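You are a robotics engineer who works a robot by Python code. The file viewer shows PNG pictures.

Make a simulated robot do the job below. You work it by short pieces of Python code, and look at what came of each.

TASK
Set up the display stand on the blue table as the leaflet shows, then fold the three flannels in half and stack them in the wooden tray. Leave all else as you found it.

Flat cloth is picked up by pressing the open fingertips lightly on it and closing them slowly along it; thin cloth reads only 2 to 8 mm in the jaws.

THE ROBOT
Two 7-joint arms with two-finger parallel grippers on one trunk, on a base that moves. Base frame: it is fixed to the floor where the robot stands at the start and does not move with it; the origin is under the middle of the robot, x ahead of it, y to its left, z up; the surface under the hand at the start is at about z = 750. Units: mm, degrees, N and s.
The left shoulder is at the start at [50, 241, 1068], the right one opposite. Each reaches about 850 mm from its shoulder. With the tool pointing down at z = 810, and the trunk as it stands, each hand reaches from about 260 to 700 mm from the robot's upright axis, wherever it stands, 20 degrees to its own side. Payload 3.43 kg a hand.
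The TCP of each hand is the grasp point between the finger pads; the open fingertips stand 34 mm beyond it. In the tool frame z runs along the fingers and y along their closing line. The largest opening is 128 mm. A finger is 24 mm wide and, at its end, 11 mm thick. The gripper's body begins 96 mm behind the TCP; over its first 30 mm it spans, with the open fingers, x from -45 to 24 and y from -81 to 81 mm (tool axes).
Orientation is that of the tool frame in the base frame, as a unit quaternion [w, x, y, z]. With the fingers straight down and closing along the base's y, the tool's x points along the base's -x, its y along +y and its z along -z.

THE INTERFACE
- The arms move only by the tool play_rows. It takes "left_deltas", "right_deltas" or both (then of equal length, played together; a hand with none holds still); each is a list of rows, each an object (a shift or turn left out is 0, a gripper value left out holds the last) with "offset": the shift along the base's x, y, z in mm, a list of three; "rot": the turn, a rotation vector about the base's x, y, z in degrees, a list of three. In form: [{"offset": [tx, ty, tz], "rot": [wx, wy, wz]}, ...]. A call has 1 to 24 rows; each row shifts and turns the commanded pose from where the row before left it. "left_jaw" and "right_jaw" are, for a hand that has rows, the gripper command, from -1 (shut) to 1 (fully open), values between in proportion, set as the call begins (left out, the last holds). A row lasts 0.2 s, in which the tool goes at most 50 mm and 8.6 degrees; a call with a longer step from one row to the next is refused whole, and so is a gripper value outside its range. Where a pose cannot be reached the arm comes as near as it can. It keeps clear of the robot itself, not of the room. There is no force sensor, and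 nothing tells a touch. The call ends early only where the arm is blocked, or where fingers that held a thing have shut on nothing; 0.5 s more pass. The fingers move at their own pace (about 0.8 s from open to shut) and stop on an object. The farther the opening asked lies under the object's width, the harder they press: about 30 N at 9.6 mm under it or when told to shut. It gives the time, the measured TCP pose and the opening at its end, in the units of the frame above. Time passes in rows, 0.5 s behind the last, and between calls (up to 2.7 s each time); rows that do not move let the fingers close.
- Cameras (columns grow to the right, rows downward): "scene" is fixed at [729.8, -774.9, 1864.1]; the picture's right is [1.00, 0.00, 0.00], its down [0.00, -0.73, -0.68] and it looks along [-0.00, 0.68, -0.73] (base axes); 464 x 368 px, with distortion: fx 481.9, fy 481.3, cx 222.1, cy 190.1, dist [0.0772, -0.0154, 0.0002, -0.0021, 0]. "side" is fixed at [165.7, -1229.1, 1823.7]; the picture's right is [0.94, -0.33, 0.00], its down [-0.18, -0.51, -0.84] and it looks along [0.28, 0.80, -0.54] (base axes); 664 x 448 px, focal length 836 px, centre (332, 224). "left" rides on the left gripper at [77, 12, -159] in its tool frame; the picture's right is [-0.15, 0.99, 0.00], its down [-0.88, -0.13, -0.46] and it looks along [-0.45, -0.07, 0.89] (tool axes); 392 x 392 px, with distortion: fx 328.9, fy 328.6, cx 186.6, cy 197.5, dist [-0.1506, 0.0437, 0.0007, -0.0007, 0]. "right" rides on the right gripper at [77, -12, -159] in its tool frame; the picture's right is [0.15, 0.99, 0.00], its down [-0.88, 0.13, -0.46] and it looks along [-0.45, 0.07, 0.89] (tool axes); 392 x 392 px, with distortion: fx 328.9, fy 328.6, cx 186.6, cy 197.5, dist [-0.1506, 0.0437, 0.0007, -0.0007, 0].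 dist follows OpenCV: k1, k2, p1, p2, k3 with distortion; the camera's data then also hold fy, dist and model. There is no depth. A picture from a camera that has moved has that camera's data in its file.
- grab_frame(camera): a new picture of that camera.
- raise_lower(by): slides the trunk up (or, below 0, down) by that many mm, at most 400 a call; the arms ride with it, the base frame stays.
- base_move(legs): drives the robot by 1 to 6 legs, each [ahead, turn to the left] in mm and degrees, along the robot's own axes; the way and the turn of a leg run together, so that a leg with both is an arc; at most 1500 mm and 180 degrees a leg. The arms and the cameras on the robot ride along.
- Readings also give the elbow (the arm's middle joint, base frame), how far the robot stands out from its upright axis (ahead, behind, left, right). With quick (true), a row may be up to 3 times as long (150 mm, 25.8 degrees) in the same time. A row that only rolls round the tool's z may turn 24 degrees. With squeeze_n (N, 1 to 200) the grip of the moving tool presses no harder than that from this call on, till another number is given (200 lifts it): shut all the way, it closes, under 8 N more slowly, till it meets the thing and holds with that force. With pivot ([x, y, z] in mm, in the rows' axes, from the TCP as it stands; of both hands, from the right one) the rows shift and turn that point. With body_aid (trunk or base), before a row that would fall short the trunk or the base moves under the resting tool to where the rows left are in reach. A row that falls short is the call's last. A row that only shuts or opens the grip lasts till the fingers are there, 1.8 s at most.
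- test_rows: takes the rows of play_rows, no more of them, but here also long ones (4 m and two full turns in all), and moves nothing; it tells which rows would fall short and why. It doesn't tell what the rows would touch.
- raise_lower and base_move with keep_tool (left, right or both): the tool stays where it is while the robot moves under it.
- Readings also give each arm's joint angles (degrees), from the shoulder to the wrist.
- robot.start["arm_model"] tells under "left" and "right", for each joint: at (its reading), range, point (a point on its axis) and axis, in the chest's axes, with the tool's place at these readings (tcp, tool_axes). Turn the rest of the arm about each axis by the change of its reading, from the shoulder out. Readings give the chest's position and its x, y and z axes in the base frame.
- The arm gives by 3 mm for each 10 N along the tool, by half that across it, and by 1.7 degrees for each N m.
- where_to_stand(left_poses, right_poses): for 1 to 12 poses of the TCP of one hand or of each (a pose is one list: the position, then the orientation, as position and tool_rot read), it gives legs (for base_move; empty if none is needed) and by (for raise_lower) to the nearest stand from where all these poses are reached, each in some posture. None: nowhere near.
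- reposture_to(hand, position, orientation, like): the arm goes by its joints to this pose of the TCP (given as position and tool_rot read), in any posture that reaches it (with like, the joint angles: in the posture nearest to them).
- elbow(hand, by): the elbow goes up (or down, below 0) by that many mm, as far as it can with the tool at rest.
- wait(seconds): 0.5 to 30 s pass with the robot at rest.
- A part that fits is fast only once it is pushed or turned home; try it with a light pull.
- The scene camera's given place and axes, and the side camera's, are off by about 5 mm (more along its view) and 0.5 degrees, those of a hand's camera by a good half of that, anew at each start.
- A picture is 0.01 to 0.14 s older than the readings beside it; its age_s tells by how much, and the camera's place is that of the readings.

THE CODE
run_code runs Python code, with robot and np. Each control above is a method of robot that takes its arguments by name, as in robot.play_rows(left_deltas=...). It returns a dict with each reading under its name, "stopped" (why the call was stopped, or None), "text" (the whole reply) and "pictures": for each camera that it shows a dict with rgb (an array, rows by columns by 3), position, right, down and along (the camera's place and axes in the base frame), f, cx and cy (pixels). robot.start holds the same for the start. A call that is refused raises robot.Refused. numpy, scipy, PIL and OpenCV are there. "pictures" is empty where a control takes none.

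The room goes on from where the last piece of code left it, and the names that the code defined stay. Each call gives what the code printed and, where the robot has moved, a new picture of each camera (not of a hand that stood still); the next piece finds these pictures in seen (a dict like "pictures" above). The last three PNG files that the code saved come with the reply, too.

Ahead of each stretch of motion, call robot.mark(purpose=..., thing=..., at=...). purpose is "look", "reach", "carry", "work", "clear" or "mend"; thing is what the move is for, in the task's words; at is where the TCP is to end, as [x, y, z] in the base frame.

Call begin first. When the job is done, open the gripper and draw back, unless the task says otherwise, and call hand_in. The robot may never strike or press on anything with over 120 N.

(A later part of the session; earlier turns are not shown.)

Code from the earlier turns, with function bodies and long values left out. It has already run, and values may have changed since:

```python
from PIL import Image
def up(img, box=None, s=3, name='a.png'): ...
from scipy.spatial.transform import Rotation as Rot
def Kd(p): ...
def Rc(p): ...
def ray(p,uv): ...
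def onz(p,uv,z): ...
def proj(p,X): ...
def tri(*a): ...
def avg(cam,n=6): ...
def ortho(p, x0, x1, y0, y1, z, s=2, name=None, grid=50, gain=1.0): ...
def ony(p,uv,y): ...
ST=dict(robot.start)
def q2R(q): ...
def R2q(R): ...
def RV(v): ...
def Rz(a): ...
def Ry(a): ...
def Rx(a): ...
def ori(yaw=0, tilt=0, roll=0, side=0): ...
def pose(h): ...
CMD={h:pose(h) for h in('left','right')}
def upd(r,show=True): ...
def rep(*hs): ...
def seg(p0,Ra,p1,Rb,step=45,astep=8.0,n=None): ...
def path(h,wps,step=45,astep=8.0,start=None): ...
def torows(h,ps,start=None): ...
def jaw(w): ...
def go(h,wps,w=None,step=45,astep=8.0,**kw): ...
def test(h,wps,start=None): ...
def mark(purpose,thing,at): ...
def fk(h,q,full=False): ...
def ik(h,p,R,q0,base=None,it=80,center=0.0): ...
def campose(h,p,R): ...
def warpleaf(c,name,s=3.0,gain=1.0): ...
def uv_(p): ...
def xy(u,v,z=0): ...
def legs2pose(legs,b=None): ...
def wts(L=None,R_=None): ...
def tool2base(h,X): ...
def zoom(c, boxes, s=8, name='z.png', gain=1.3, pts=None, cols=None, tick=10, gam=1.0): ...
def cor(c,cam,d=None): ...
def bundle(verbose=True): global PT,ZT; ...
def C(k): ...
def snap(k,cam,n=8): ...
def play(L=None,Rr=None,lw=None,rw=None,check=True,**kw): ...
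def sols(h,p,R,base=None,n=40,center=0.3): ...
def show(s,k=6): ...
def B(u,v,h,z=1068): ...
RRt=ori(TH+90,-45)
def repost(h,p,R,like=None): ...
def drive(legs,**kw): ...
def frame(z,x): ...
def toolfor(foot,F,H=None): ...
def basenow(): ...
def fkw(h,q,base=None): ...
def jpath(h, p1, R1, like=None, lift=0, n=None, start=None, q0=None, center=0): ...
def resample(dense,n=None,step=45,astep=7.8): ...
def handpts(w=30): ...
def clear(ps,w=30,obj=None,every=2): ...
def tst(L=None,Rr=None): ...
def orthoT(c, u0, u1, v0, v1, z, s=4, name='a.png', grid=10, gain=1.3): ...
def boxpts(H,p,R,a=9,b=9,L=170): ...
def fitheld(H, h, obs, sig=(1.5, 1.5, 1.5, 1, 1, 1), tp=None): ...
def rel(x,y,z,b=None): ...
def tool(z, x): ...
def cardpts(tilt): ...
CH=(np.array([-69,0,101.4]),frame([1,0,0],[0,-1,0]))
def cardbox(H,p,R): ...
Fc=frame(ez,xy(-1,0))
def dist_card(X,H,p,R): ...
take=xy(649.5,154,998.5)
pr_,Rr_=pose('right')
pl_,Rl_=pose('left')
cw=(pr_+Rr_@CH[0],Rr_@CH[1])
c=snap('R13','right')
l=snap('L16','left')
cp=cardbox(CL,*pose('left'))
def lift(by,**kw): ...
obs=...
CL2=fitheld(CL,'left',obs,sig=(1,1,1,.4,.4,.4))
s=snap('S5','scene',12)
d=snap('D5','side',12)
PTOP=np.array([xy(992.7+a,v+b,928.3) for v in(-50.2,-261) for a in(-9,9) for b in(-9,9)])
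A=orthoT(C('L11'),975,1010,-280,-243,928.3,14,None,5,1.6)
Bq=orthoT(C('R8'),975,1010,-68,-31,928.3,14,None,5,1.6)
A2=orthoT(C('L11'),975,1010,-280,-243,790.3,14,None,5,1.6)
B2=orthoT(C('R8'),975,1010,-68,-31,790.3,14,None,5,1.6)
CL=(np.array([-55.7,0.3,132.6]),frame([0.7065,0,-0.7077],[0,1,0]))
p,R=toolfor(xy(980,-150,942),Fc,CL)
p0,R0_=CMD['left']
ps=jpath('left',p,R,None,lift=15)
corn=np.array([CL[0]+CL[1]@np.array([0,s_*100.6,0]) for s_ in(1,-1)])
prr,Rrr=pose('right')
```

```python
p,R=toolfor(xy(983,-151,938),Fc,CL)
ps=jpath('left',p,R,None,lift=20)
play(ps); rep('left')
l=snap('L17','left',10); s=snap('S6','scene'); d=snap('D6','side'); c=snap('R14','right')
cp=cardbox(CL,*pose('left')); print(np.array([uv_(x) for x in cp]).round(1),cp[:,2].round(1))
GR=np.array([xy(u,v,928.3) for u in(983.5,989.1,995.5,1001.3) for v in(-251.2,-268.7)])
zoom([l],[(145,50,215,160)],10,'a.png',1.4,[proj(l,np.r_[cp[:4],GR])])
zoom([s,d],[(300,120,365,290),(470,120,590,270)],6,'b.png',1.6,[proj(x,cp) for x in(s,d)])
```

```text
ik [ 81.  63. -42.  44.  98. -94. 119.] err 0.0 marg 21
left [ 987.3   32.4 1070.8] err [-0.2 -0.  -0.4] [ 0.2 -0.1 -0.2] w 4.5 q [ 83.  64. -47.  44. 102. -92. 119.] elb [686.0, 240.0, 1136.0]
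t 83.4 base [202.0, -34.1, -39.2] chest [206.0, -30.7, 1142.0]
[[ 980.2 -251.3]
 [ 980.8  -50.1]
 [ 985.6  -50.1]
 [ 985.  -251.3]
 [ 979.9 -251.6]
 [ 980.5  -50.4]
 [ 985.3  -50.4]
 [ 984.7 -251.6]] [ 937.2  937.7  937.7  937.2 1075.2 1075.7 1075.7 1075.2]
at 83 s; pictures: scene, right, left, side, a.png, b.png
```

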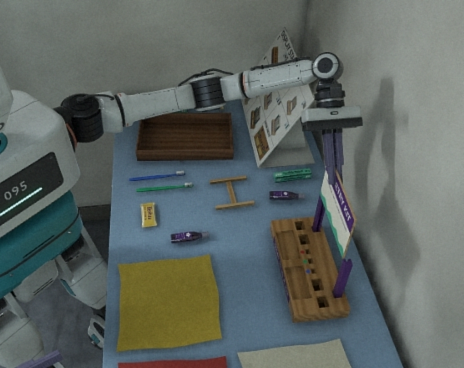

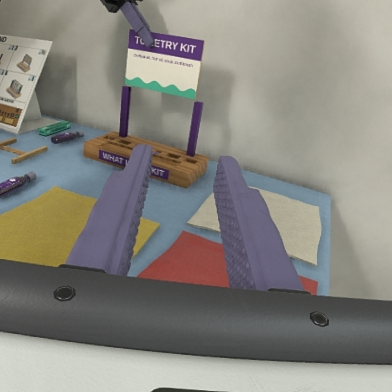

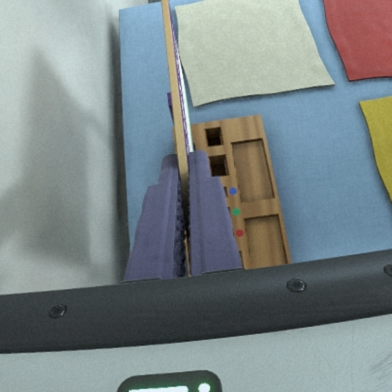

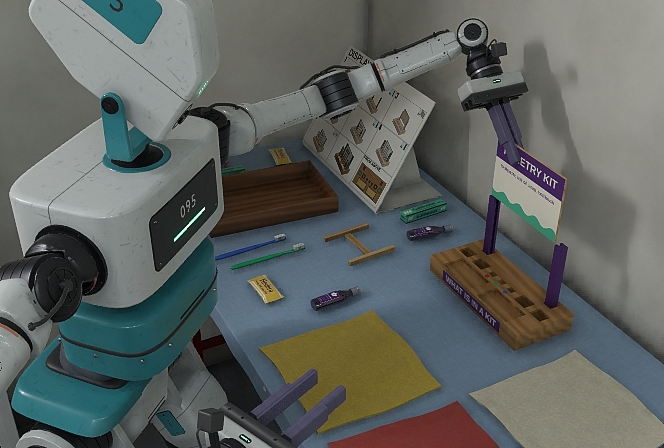

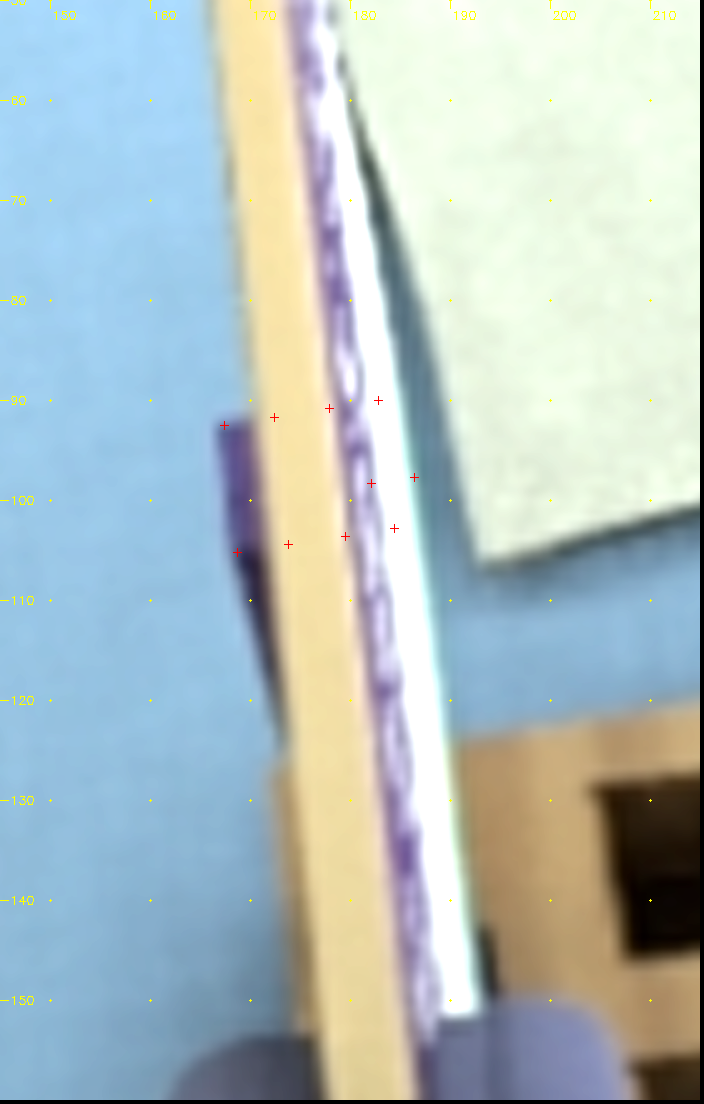

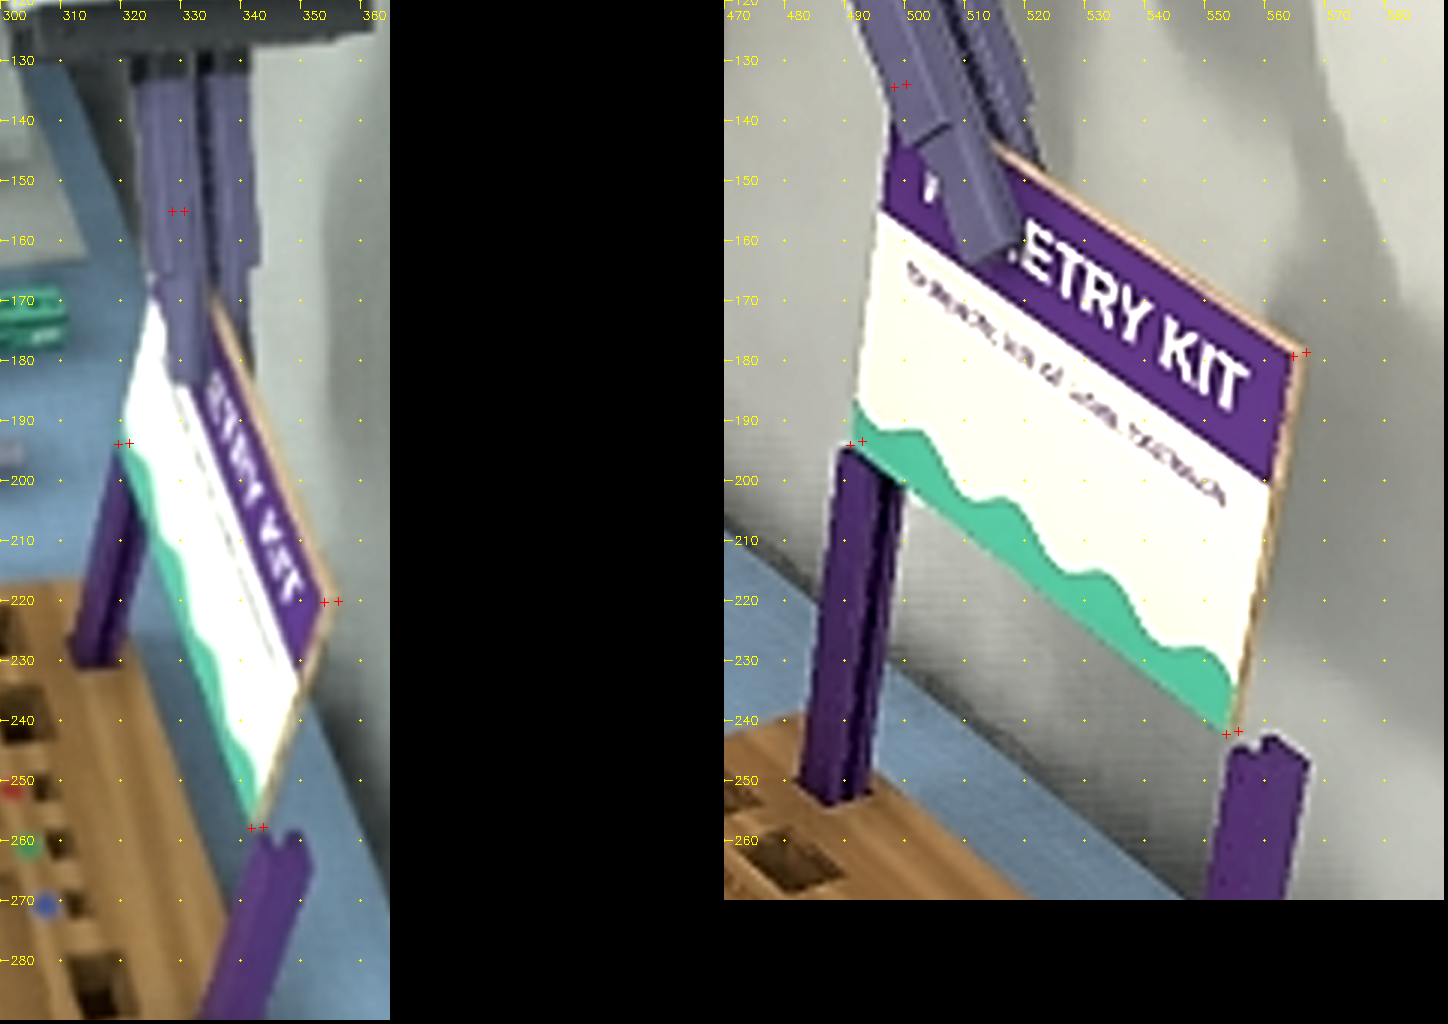

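```python
def cardrep():
    cp=cardbox(CL,*pose('left')); m=(cp[[0,1]]+cp[[3,2]])/2
    print('right',uv_(m[0]).round(2),m[0,2].round(1),'left',uv_(m[1]).round(2),m[1,2].round(1)); return cp
p,R=toolfor(xy(992.8,-154,931.5),Fc,CL)
go('left',[(p,R,7)]); rep('left'); cp=cardrep()
l=snap('L18','left',12); s=snap('S6','scene',12); d=snap('D6','side',12); c=snap('R14','right')
zoom([l],[(155,75,205,135)],14,'a.png',1.2,[proj(l,np.r_[cp[:4],GR])])
zoom([s,s,d,d],[(305,180,340,215),(328,245,363,280),(476,180,511,215),(543,228,578,263)],12,'b.png',1.5,[proj(x,cp) for x in(s,s,d,d)])
```

```text
left [ 997.2   30.4 1064.5] err [-0.4 -0.3 -0.2] [ 0.  -0.1 -0.3] w 4.5 q [ 84.  61. -47.  38. 100. -93. 116.] elb [691.0, 226.0, 1140.0]
t 84.2 base [202.0, -34.1, -39.2] chest [206.0, -30.5, 1142.0]
right [ 991.8  -254.81] 931.2 left [992.75 -53.61] 931.3
at 84 s; pictures: scene, left, side, a.png, b.png
```

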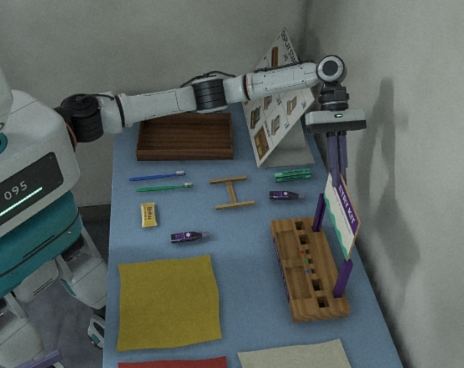

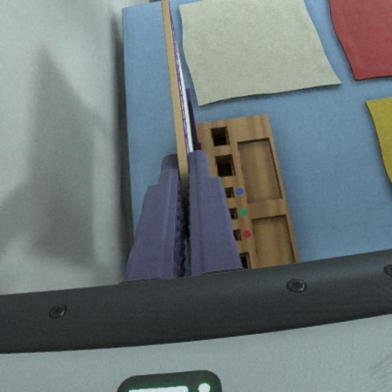

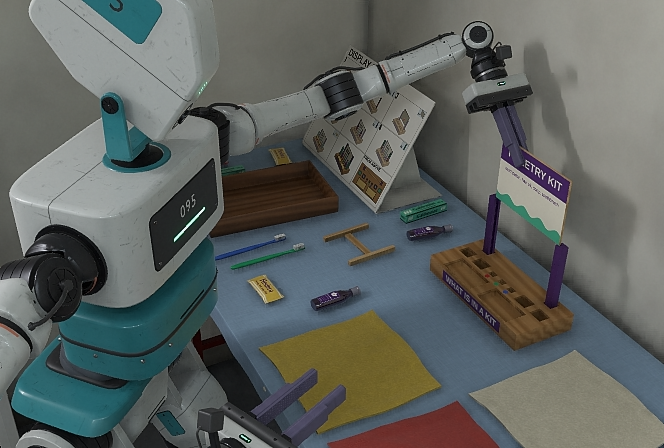

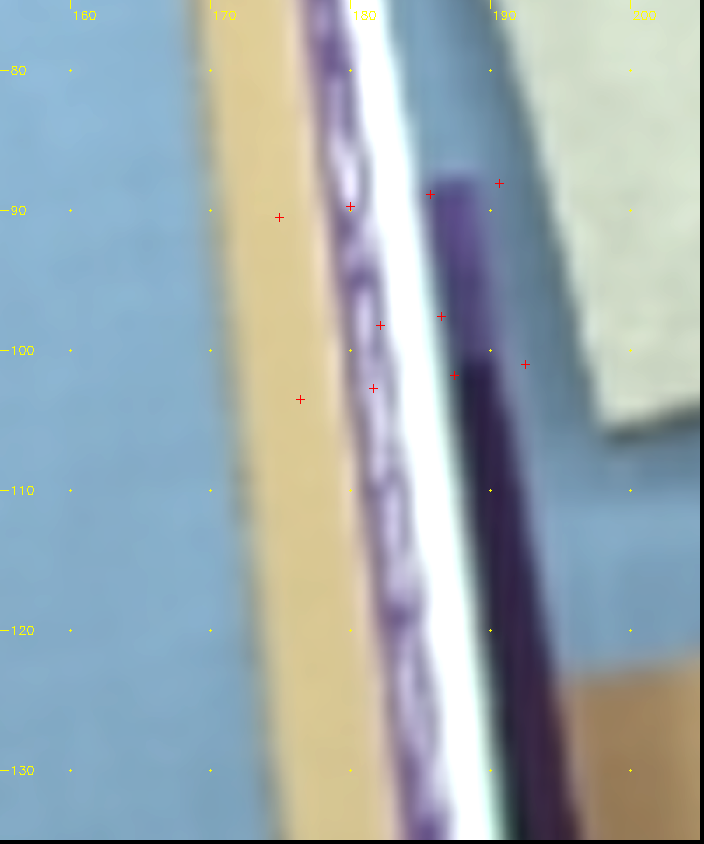

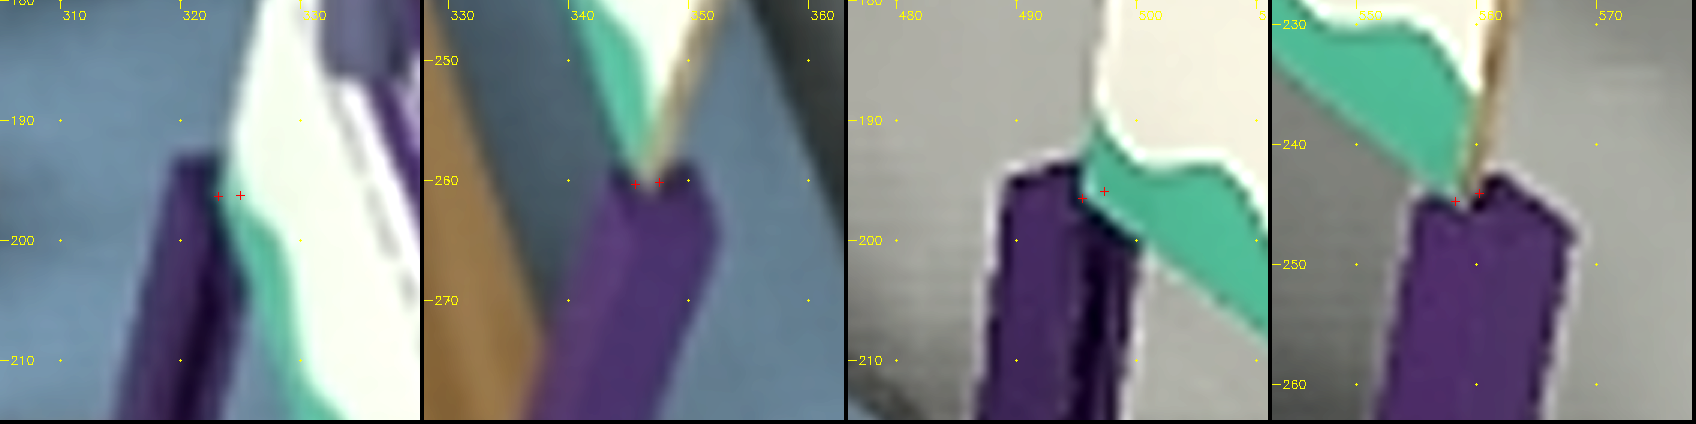

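```python
Fc2=Rz(0.25)@Fc
p,R=toolfor(xy(993.5,-154,931),Fc2,CL)
go('left',[(p,R),(p+[0,0,-9],R,3)]); rep('left'); cp=cardrep()
l=snap('L19','left',12); s=snap('S6','scene',12); d=snap('D6','side',12)
zoom([C('L18'),l],[(155,0,215,135)]*2,8,'a.png',1.2)
zoom([s,s,d,d],[(305,180,340,215),(328,245,363,280),(476,180,511,215),(543,228,578,263)],12,'b.png',1.5,[proj(x,cp) for x in(s,s,d,d)])
```

```text
left [ 997.9   31.1 1058.4] err [-0.2  0.3  3.2] [-1.3 -0.3 -0.1] w 4.5 q [ 82.  62. -46.  39. 101. -91. 115.] elb [689.0, 230.0, 1134.0]
t 85.3 base [202.0, -34.1, -39.2] chest [205.4, -30.3, 1142.1]
right [ 993.68 -257.22] 928.7 left [993.26 -56.07] 924.2
at 85 s; pictures: scene, right, left, side, a.png, b.png
```

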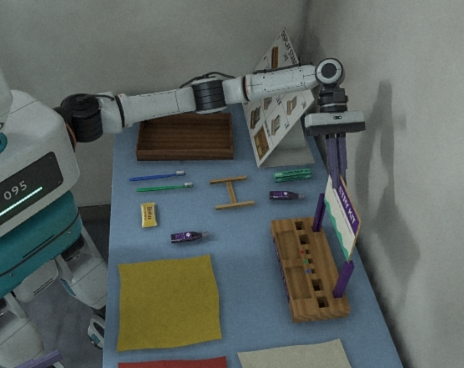

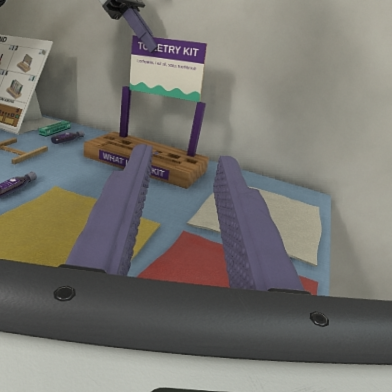

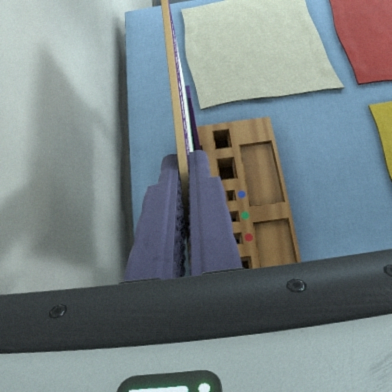

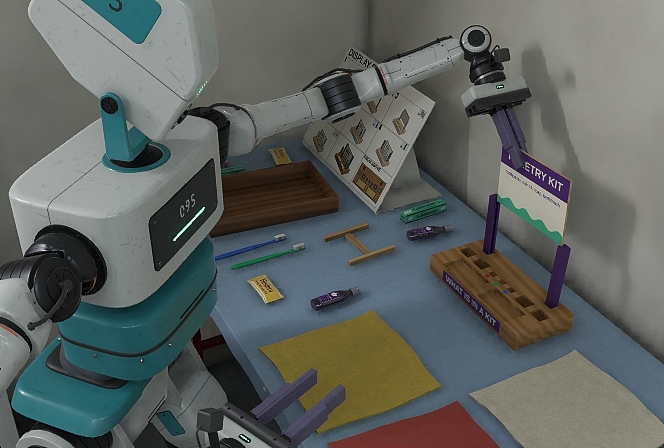

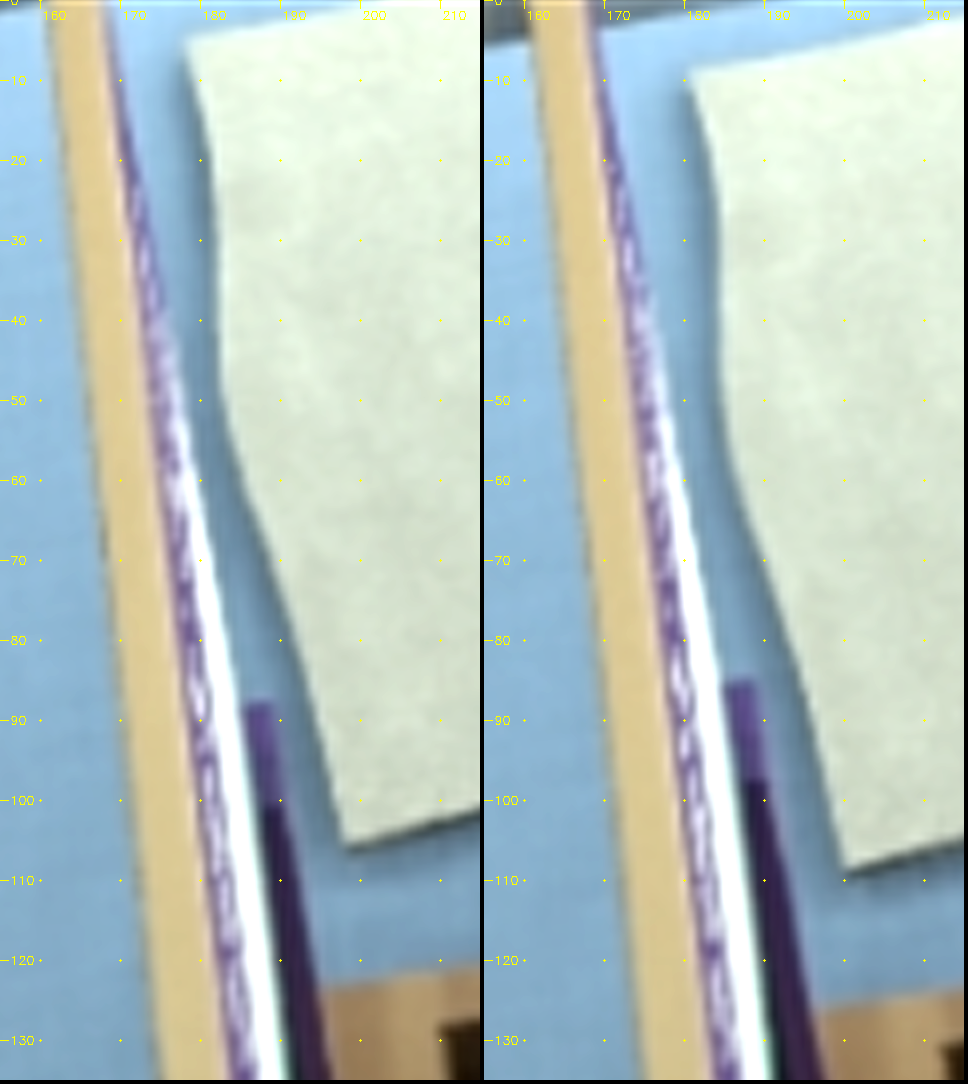

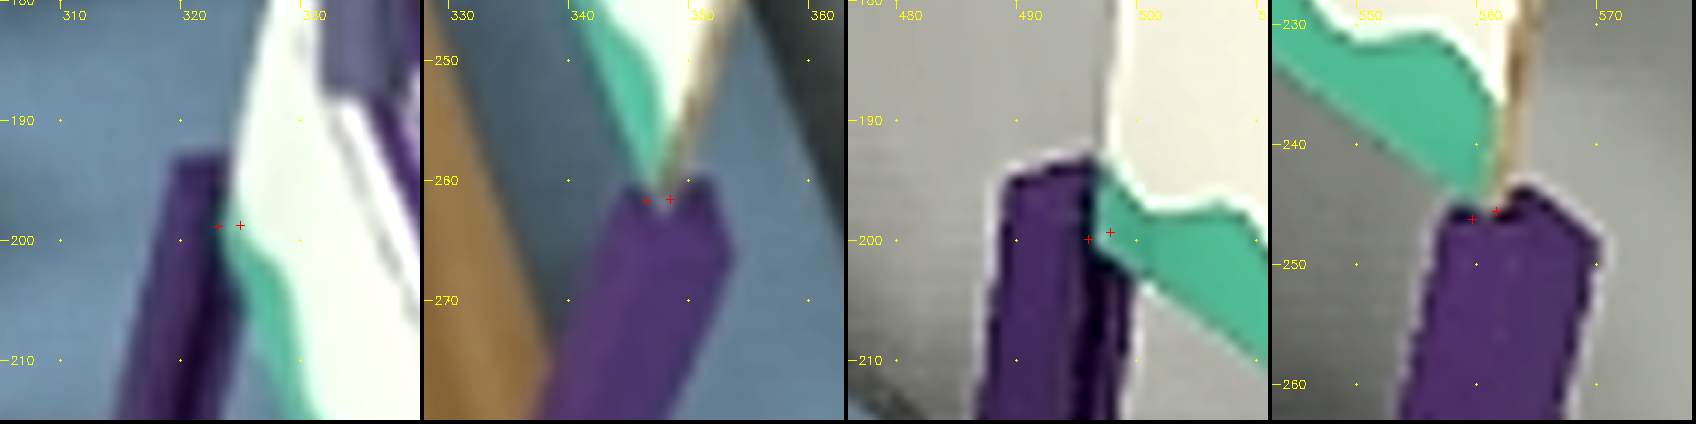

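```python
mark('mend','sign',p+[0,0,6])
go('left',[(p+[0,0,7],R,6)]); rep('left'); cp=cardrep()
l=snap('L20','left',12); s=snap('S7','scene',16); d=snap('D7','side',16); c=snap('R15','right',16)
zoom([l,c],[(155,70,215,135),(110,20,220,125)],8,'a.png',1.2,[proj(l,np.r_[cp[:4],GR]),proj(c,np.r_[cp,PTOP])])
zoom([s,s,d,d,s,d],[(305,180,340,215),(328,245,363,280),(476,180,511,215),(543,228,578,263),(340,205,375,240),(552,165,587,200)],12,'b.png',1.5,[proj(x,cp) for x in(s,s,d,d,s,d)],cols=4)
```

```text
left [ 998.1   30.3 1070.8] err [ 0.  -0.5 -0.4] [0.2 0.  0.1] w 4.5 q [ 86.  61. -47.  38.  99. -93. 116.] elb [692.0, 224.0, 1143.0]
t 86.2 base [202.0, -34.1, -39.2] chest [206.0, -30.6, 1142.0]
right [ 994.13 -254.6 ] 937.0 left [993.02 -53.4 ] 937.8
at 86 s; pictures: scene, right, left, side, a.png, b.png
```

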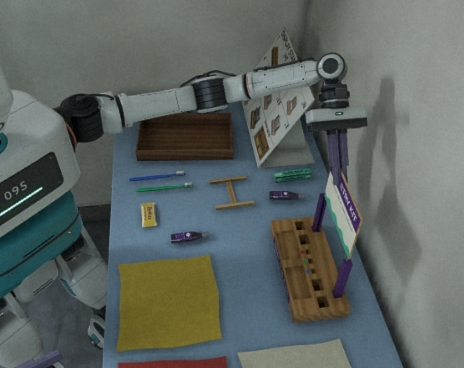

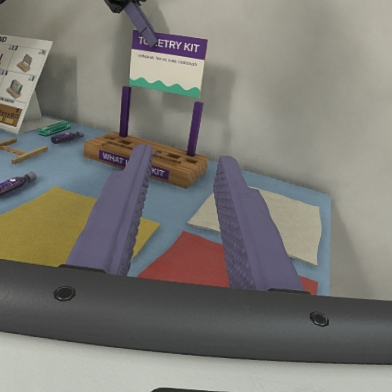

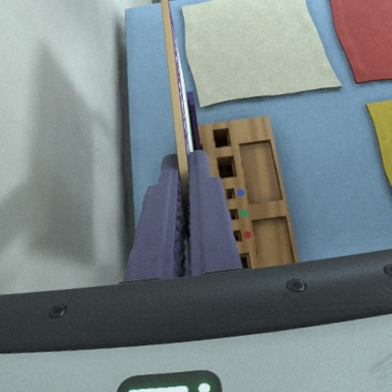

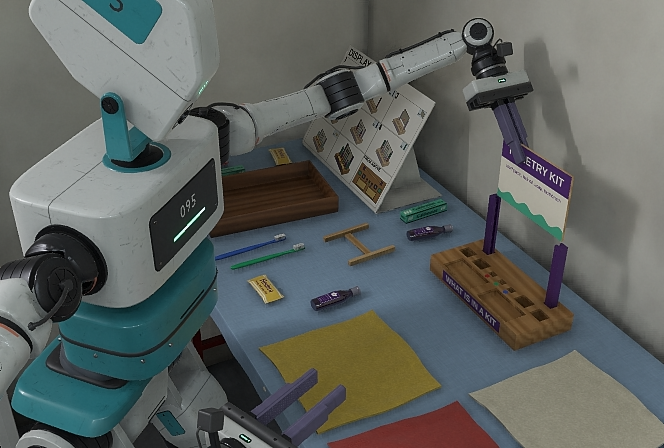

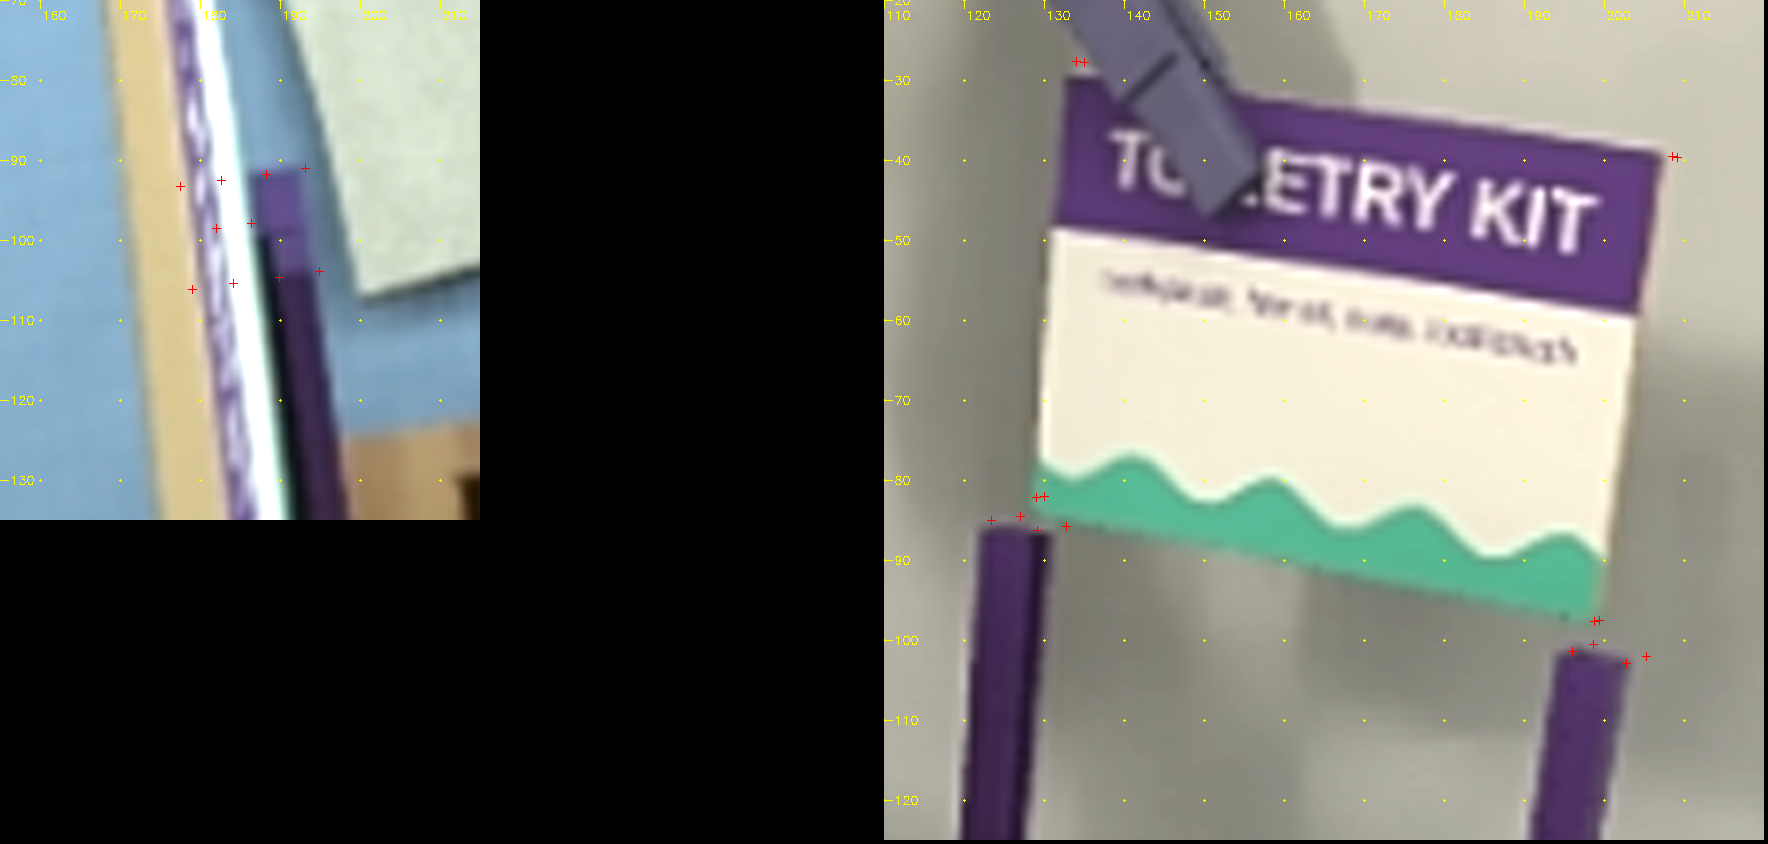

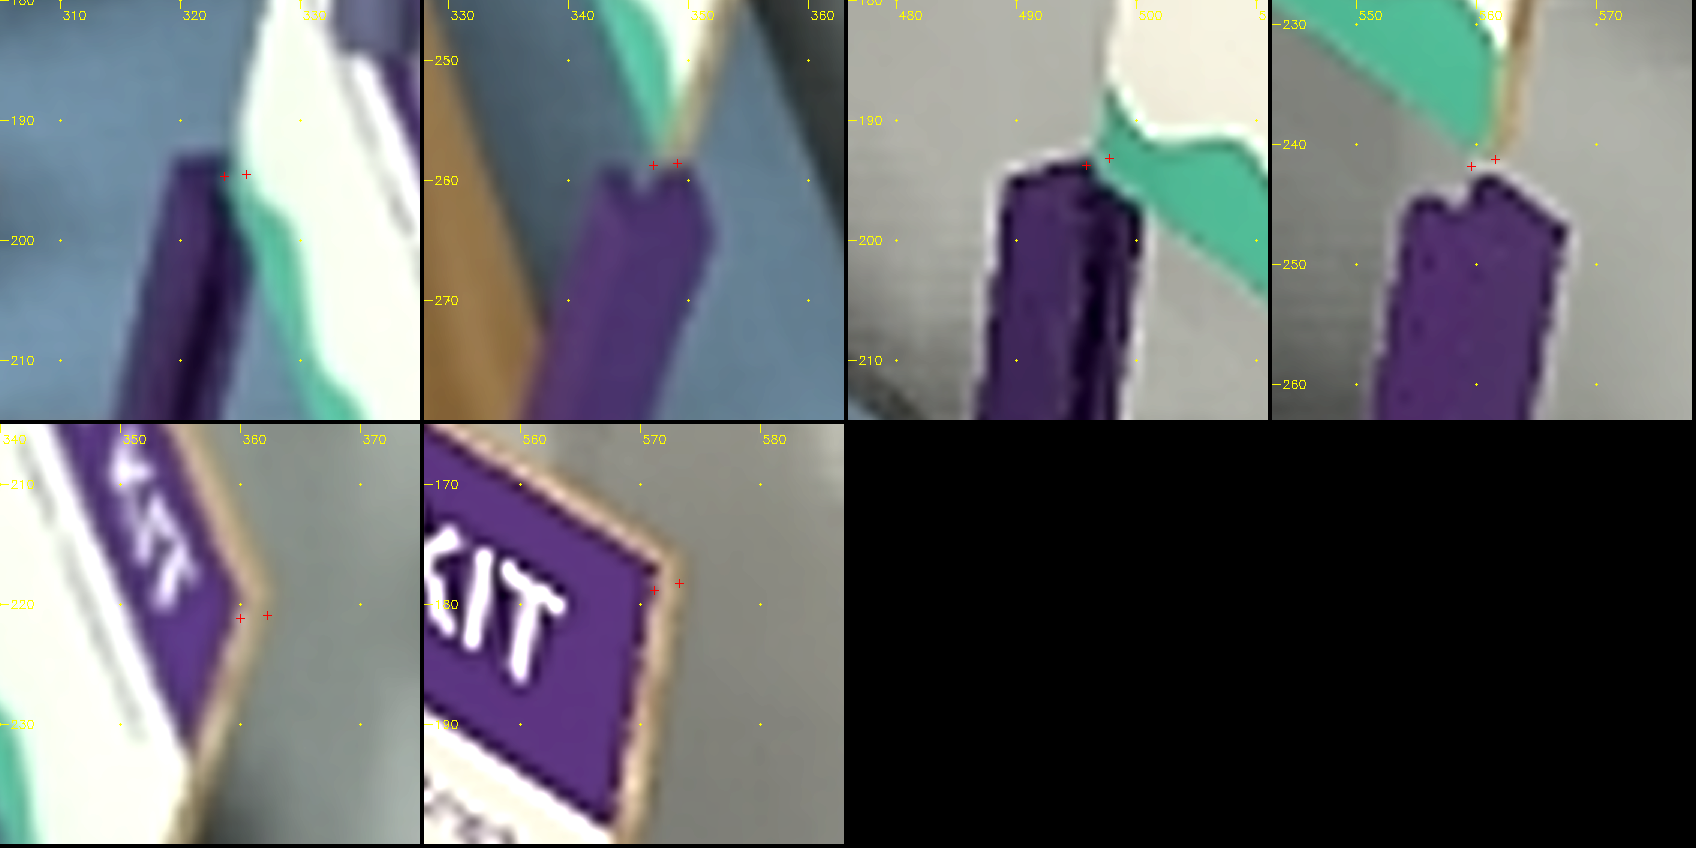

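```python
pv=np.array([0,0,18.]); Rd=RV([0,1.5,0])
pl_,Rl_=pose('left')
for sg in(1,-1):
    Rd=RV([0,1.5*sg,0]); Hc=(pv+Rd@(CL[0]-pv),Rd@CL[1]); b_=cardbox(Hc,pl_,Rl_)
    if b_[0,2]>b_[1,2]+2: CLn=Hc
CL=CLn; cp=cardrep(); print((proj(c,cp)[[5,4,0,1]]+[-1.6,.5]).round(1))
p,R=toolfor(xy(992.8,-153.7,935),Fc,CL)
go('left',[(p,R,4)]); rep('left'); cp=cardrep()
l=snap('L21','left',12); s=snap('S7','scene',16); d=snap('D7','side',16); c=snap('R15','right',16)
zoom([l,c],[(170,80,205,125),(110,20,220,125)],9,'a.png',1.2,[None,proj(c,cp)+[-1.6,.5]])
zoom([s,s,d,d],[(305,180,340,215),(328,245,363,280),(476,180,511,215),(543,228,578,263)],12,'b.png',1.5,[proj(x,cp) for x in(s,s,d,d)],cols=4)
```

```text
right [ 994.14 -257.72] 940.8 left [993.04 -56.57] 936.3
[[132.2  28.8]
 [207.   38.3]
 [198.6  96.9]
 [128.3  83.4]]
left [ 997.7   30.7 1068.9] err [ 0.1 -0.   0.4] [0.3 0.2 0.1] w 4.5 q [ 86.  60. -48.  37.  97. -94. 116.] elb [693.0, 221.0, 1145.0]
t 87.0 base [202.0, -34.1, -39.2] chest [206.1, -30.4, 1142.0]
right [ 992.88 -253.63] 934.6 left [992.46 -52.43] 935.6
at 87 s; pictures: scene, right, side, a.png, b.png
```

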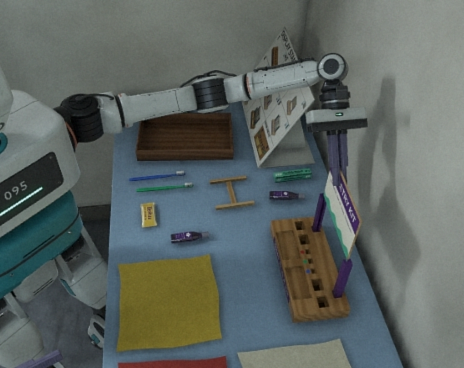

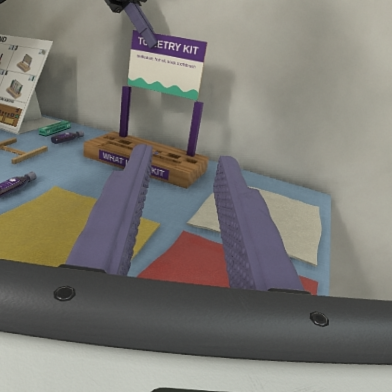

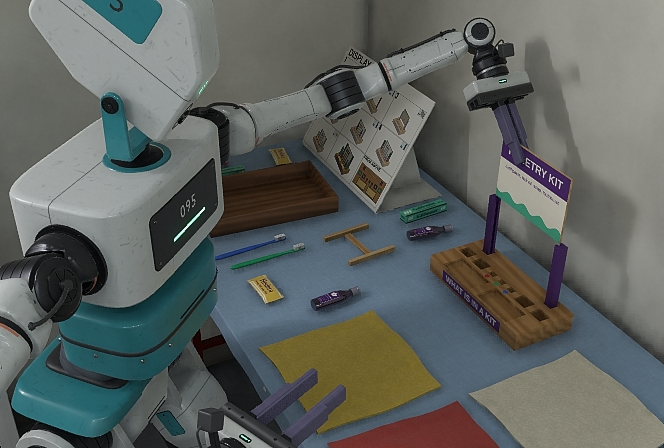

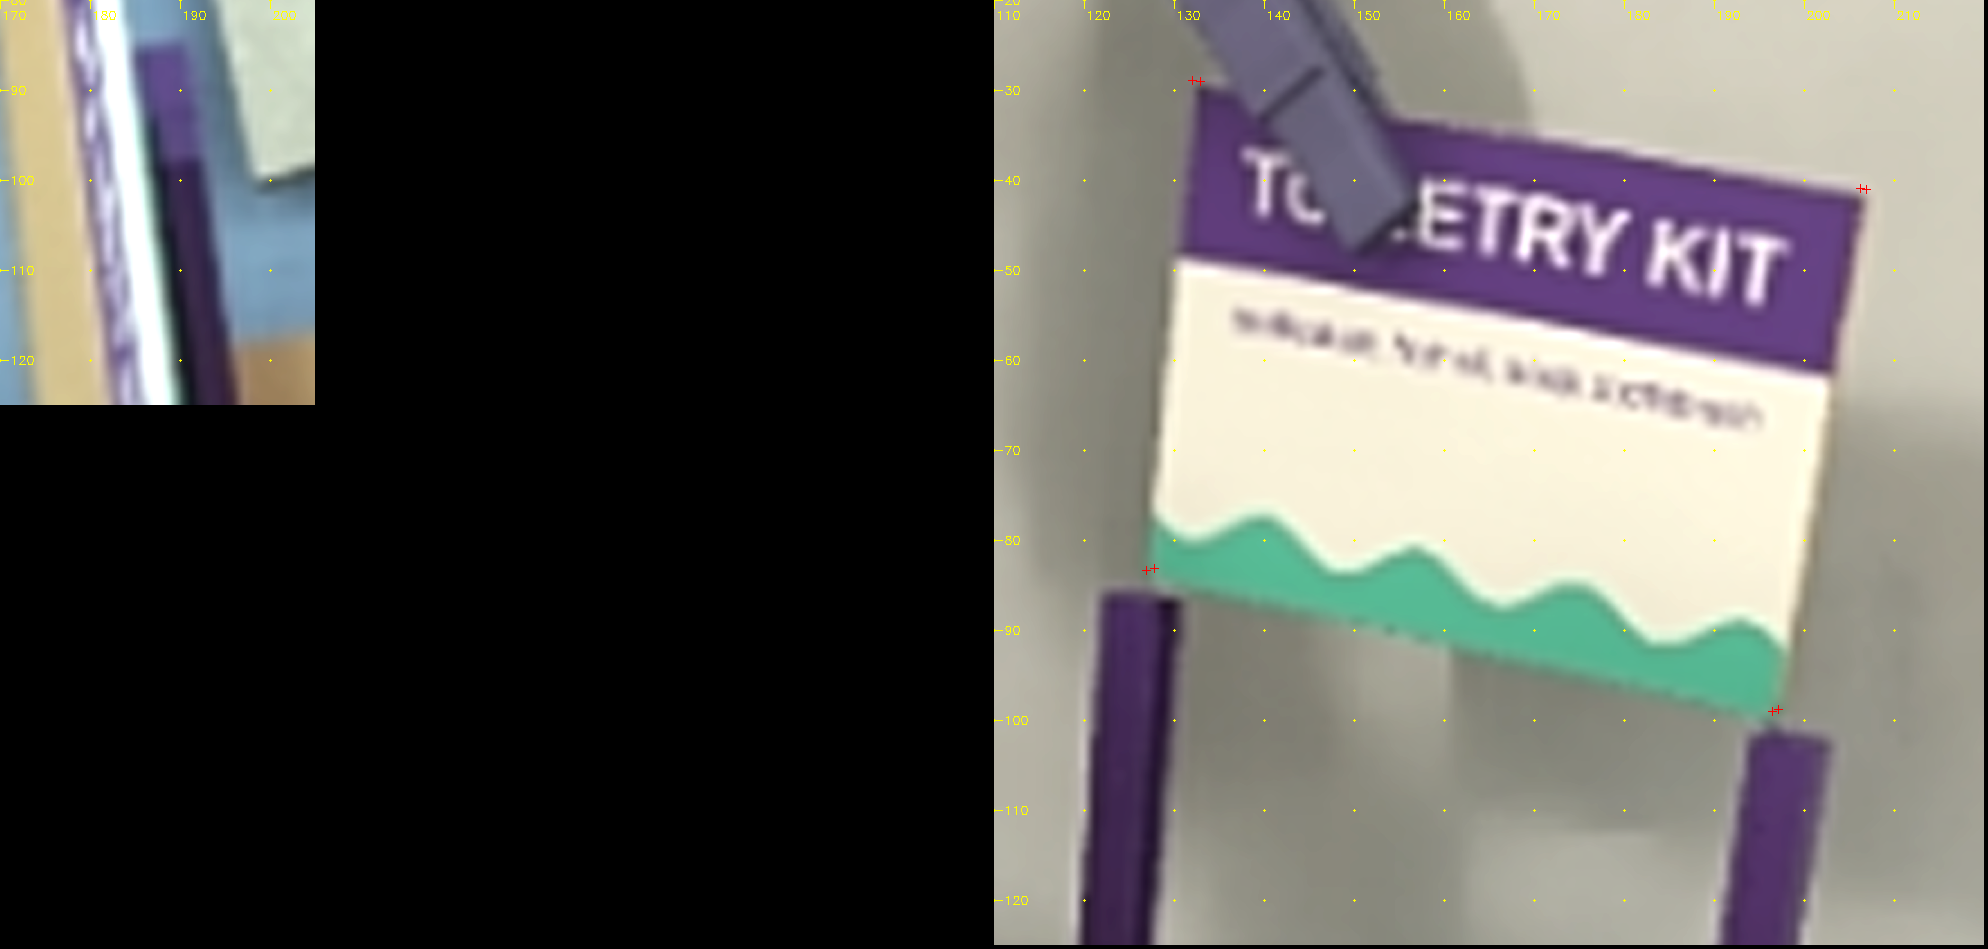

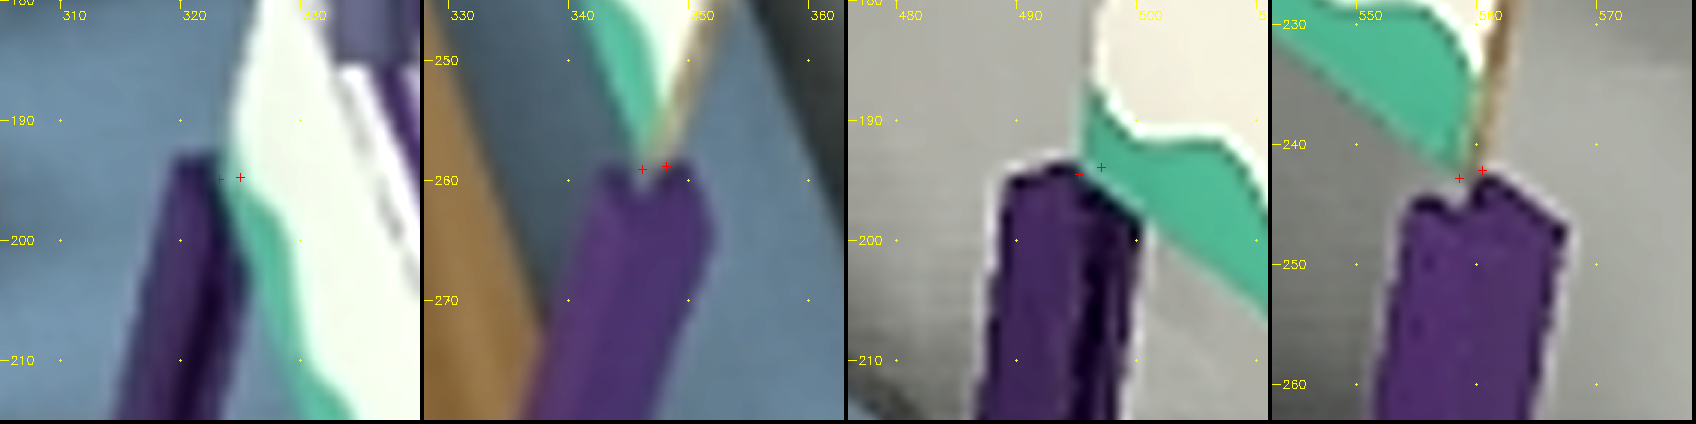

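```python
mark('carry','sign',p+[0,0,-143])
go('left',[(p+[0,0,-7],R,2.5)]); rep('left'); cp=cardrep()
e=pose('left')[0]-CMD['left'][0]; er=np.degrees(Rot.from_matrix(pose('left')[1]@R.T).magnitude())
if e[2]<0.9 and er<0.5:
    go('left',[(p+[0,0,-11],R,2.5)]); rep('left'); cp=cardrep()
l=snap('L22','left',12); s=snap('S7','scene',12); d=snap('D7','side',12); c=snap('R15','right',12)
zoom([l,c],[(170,75,205,125),(110,20,220,125)],8,'a.png',1.2,[None,proj(c,cp)+[-1.6,.5]])
zoom([s,s,d,d],[(305,180,340,215),(328,245,363,280),(476,180,511,215),(543,228,578,263)],12,'b.png',1.5,[proj(x,cp) for x in(s,s,d,d)],cols=4)
```

```text
left [ 997.8   30.5 1062. ] err [ 0.2 -0.2  0.5] [0.1 0.2 0.3] w 4.5 q [ 85.  61. -48.  38.  98. -93. 116.] elb [692.0, 223.0, 1141.0]
t 87.8 base [202.0, -34.1, -39.2] chest [206.0, -30.5, 1142.0]
right [ 993.18 -254.18] 928.1 left [992.25 -52.98] 928.6
left [ 998.    30.4 1057.3] err [ 0.4 -0.3 -0.2] [0.1 0.2 0.3] w 4.5 q [ 84.  61. -47.  38.  98. -93. 116.] elb [692.0, 224.0, 1138.0]
t 88.5 base [202.0, -34.1, -39.2] chest [206.0, -30.5, 1142.0]
right [ 993.37 -254.31] 923.4 left [992.43 -53.11] 923.9
at 89 s; pictures: scene, right, left, side, a.png, b.png
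```

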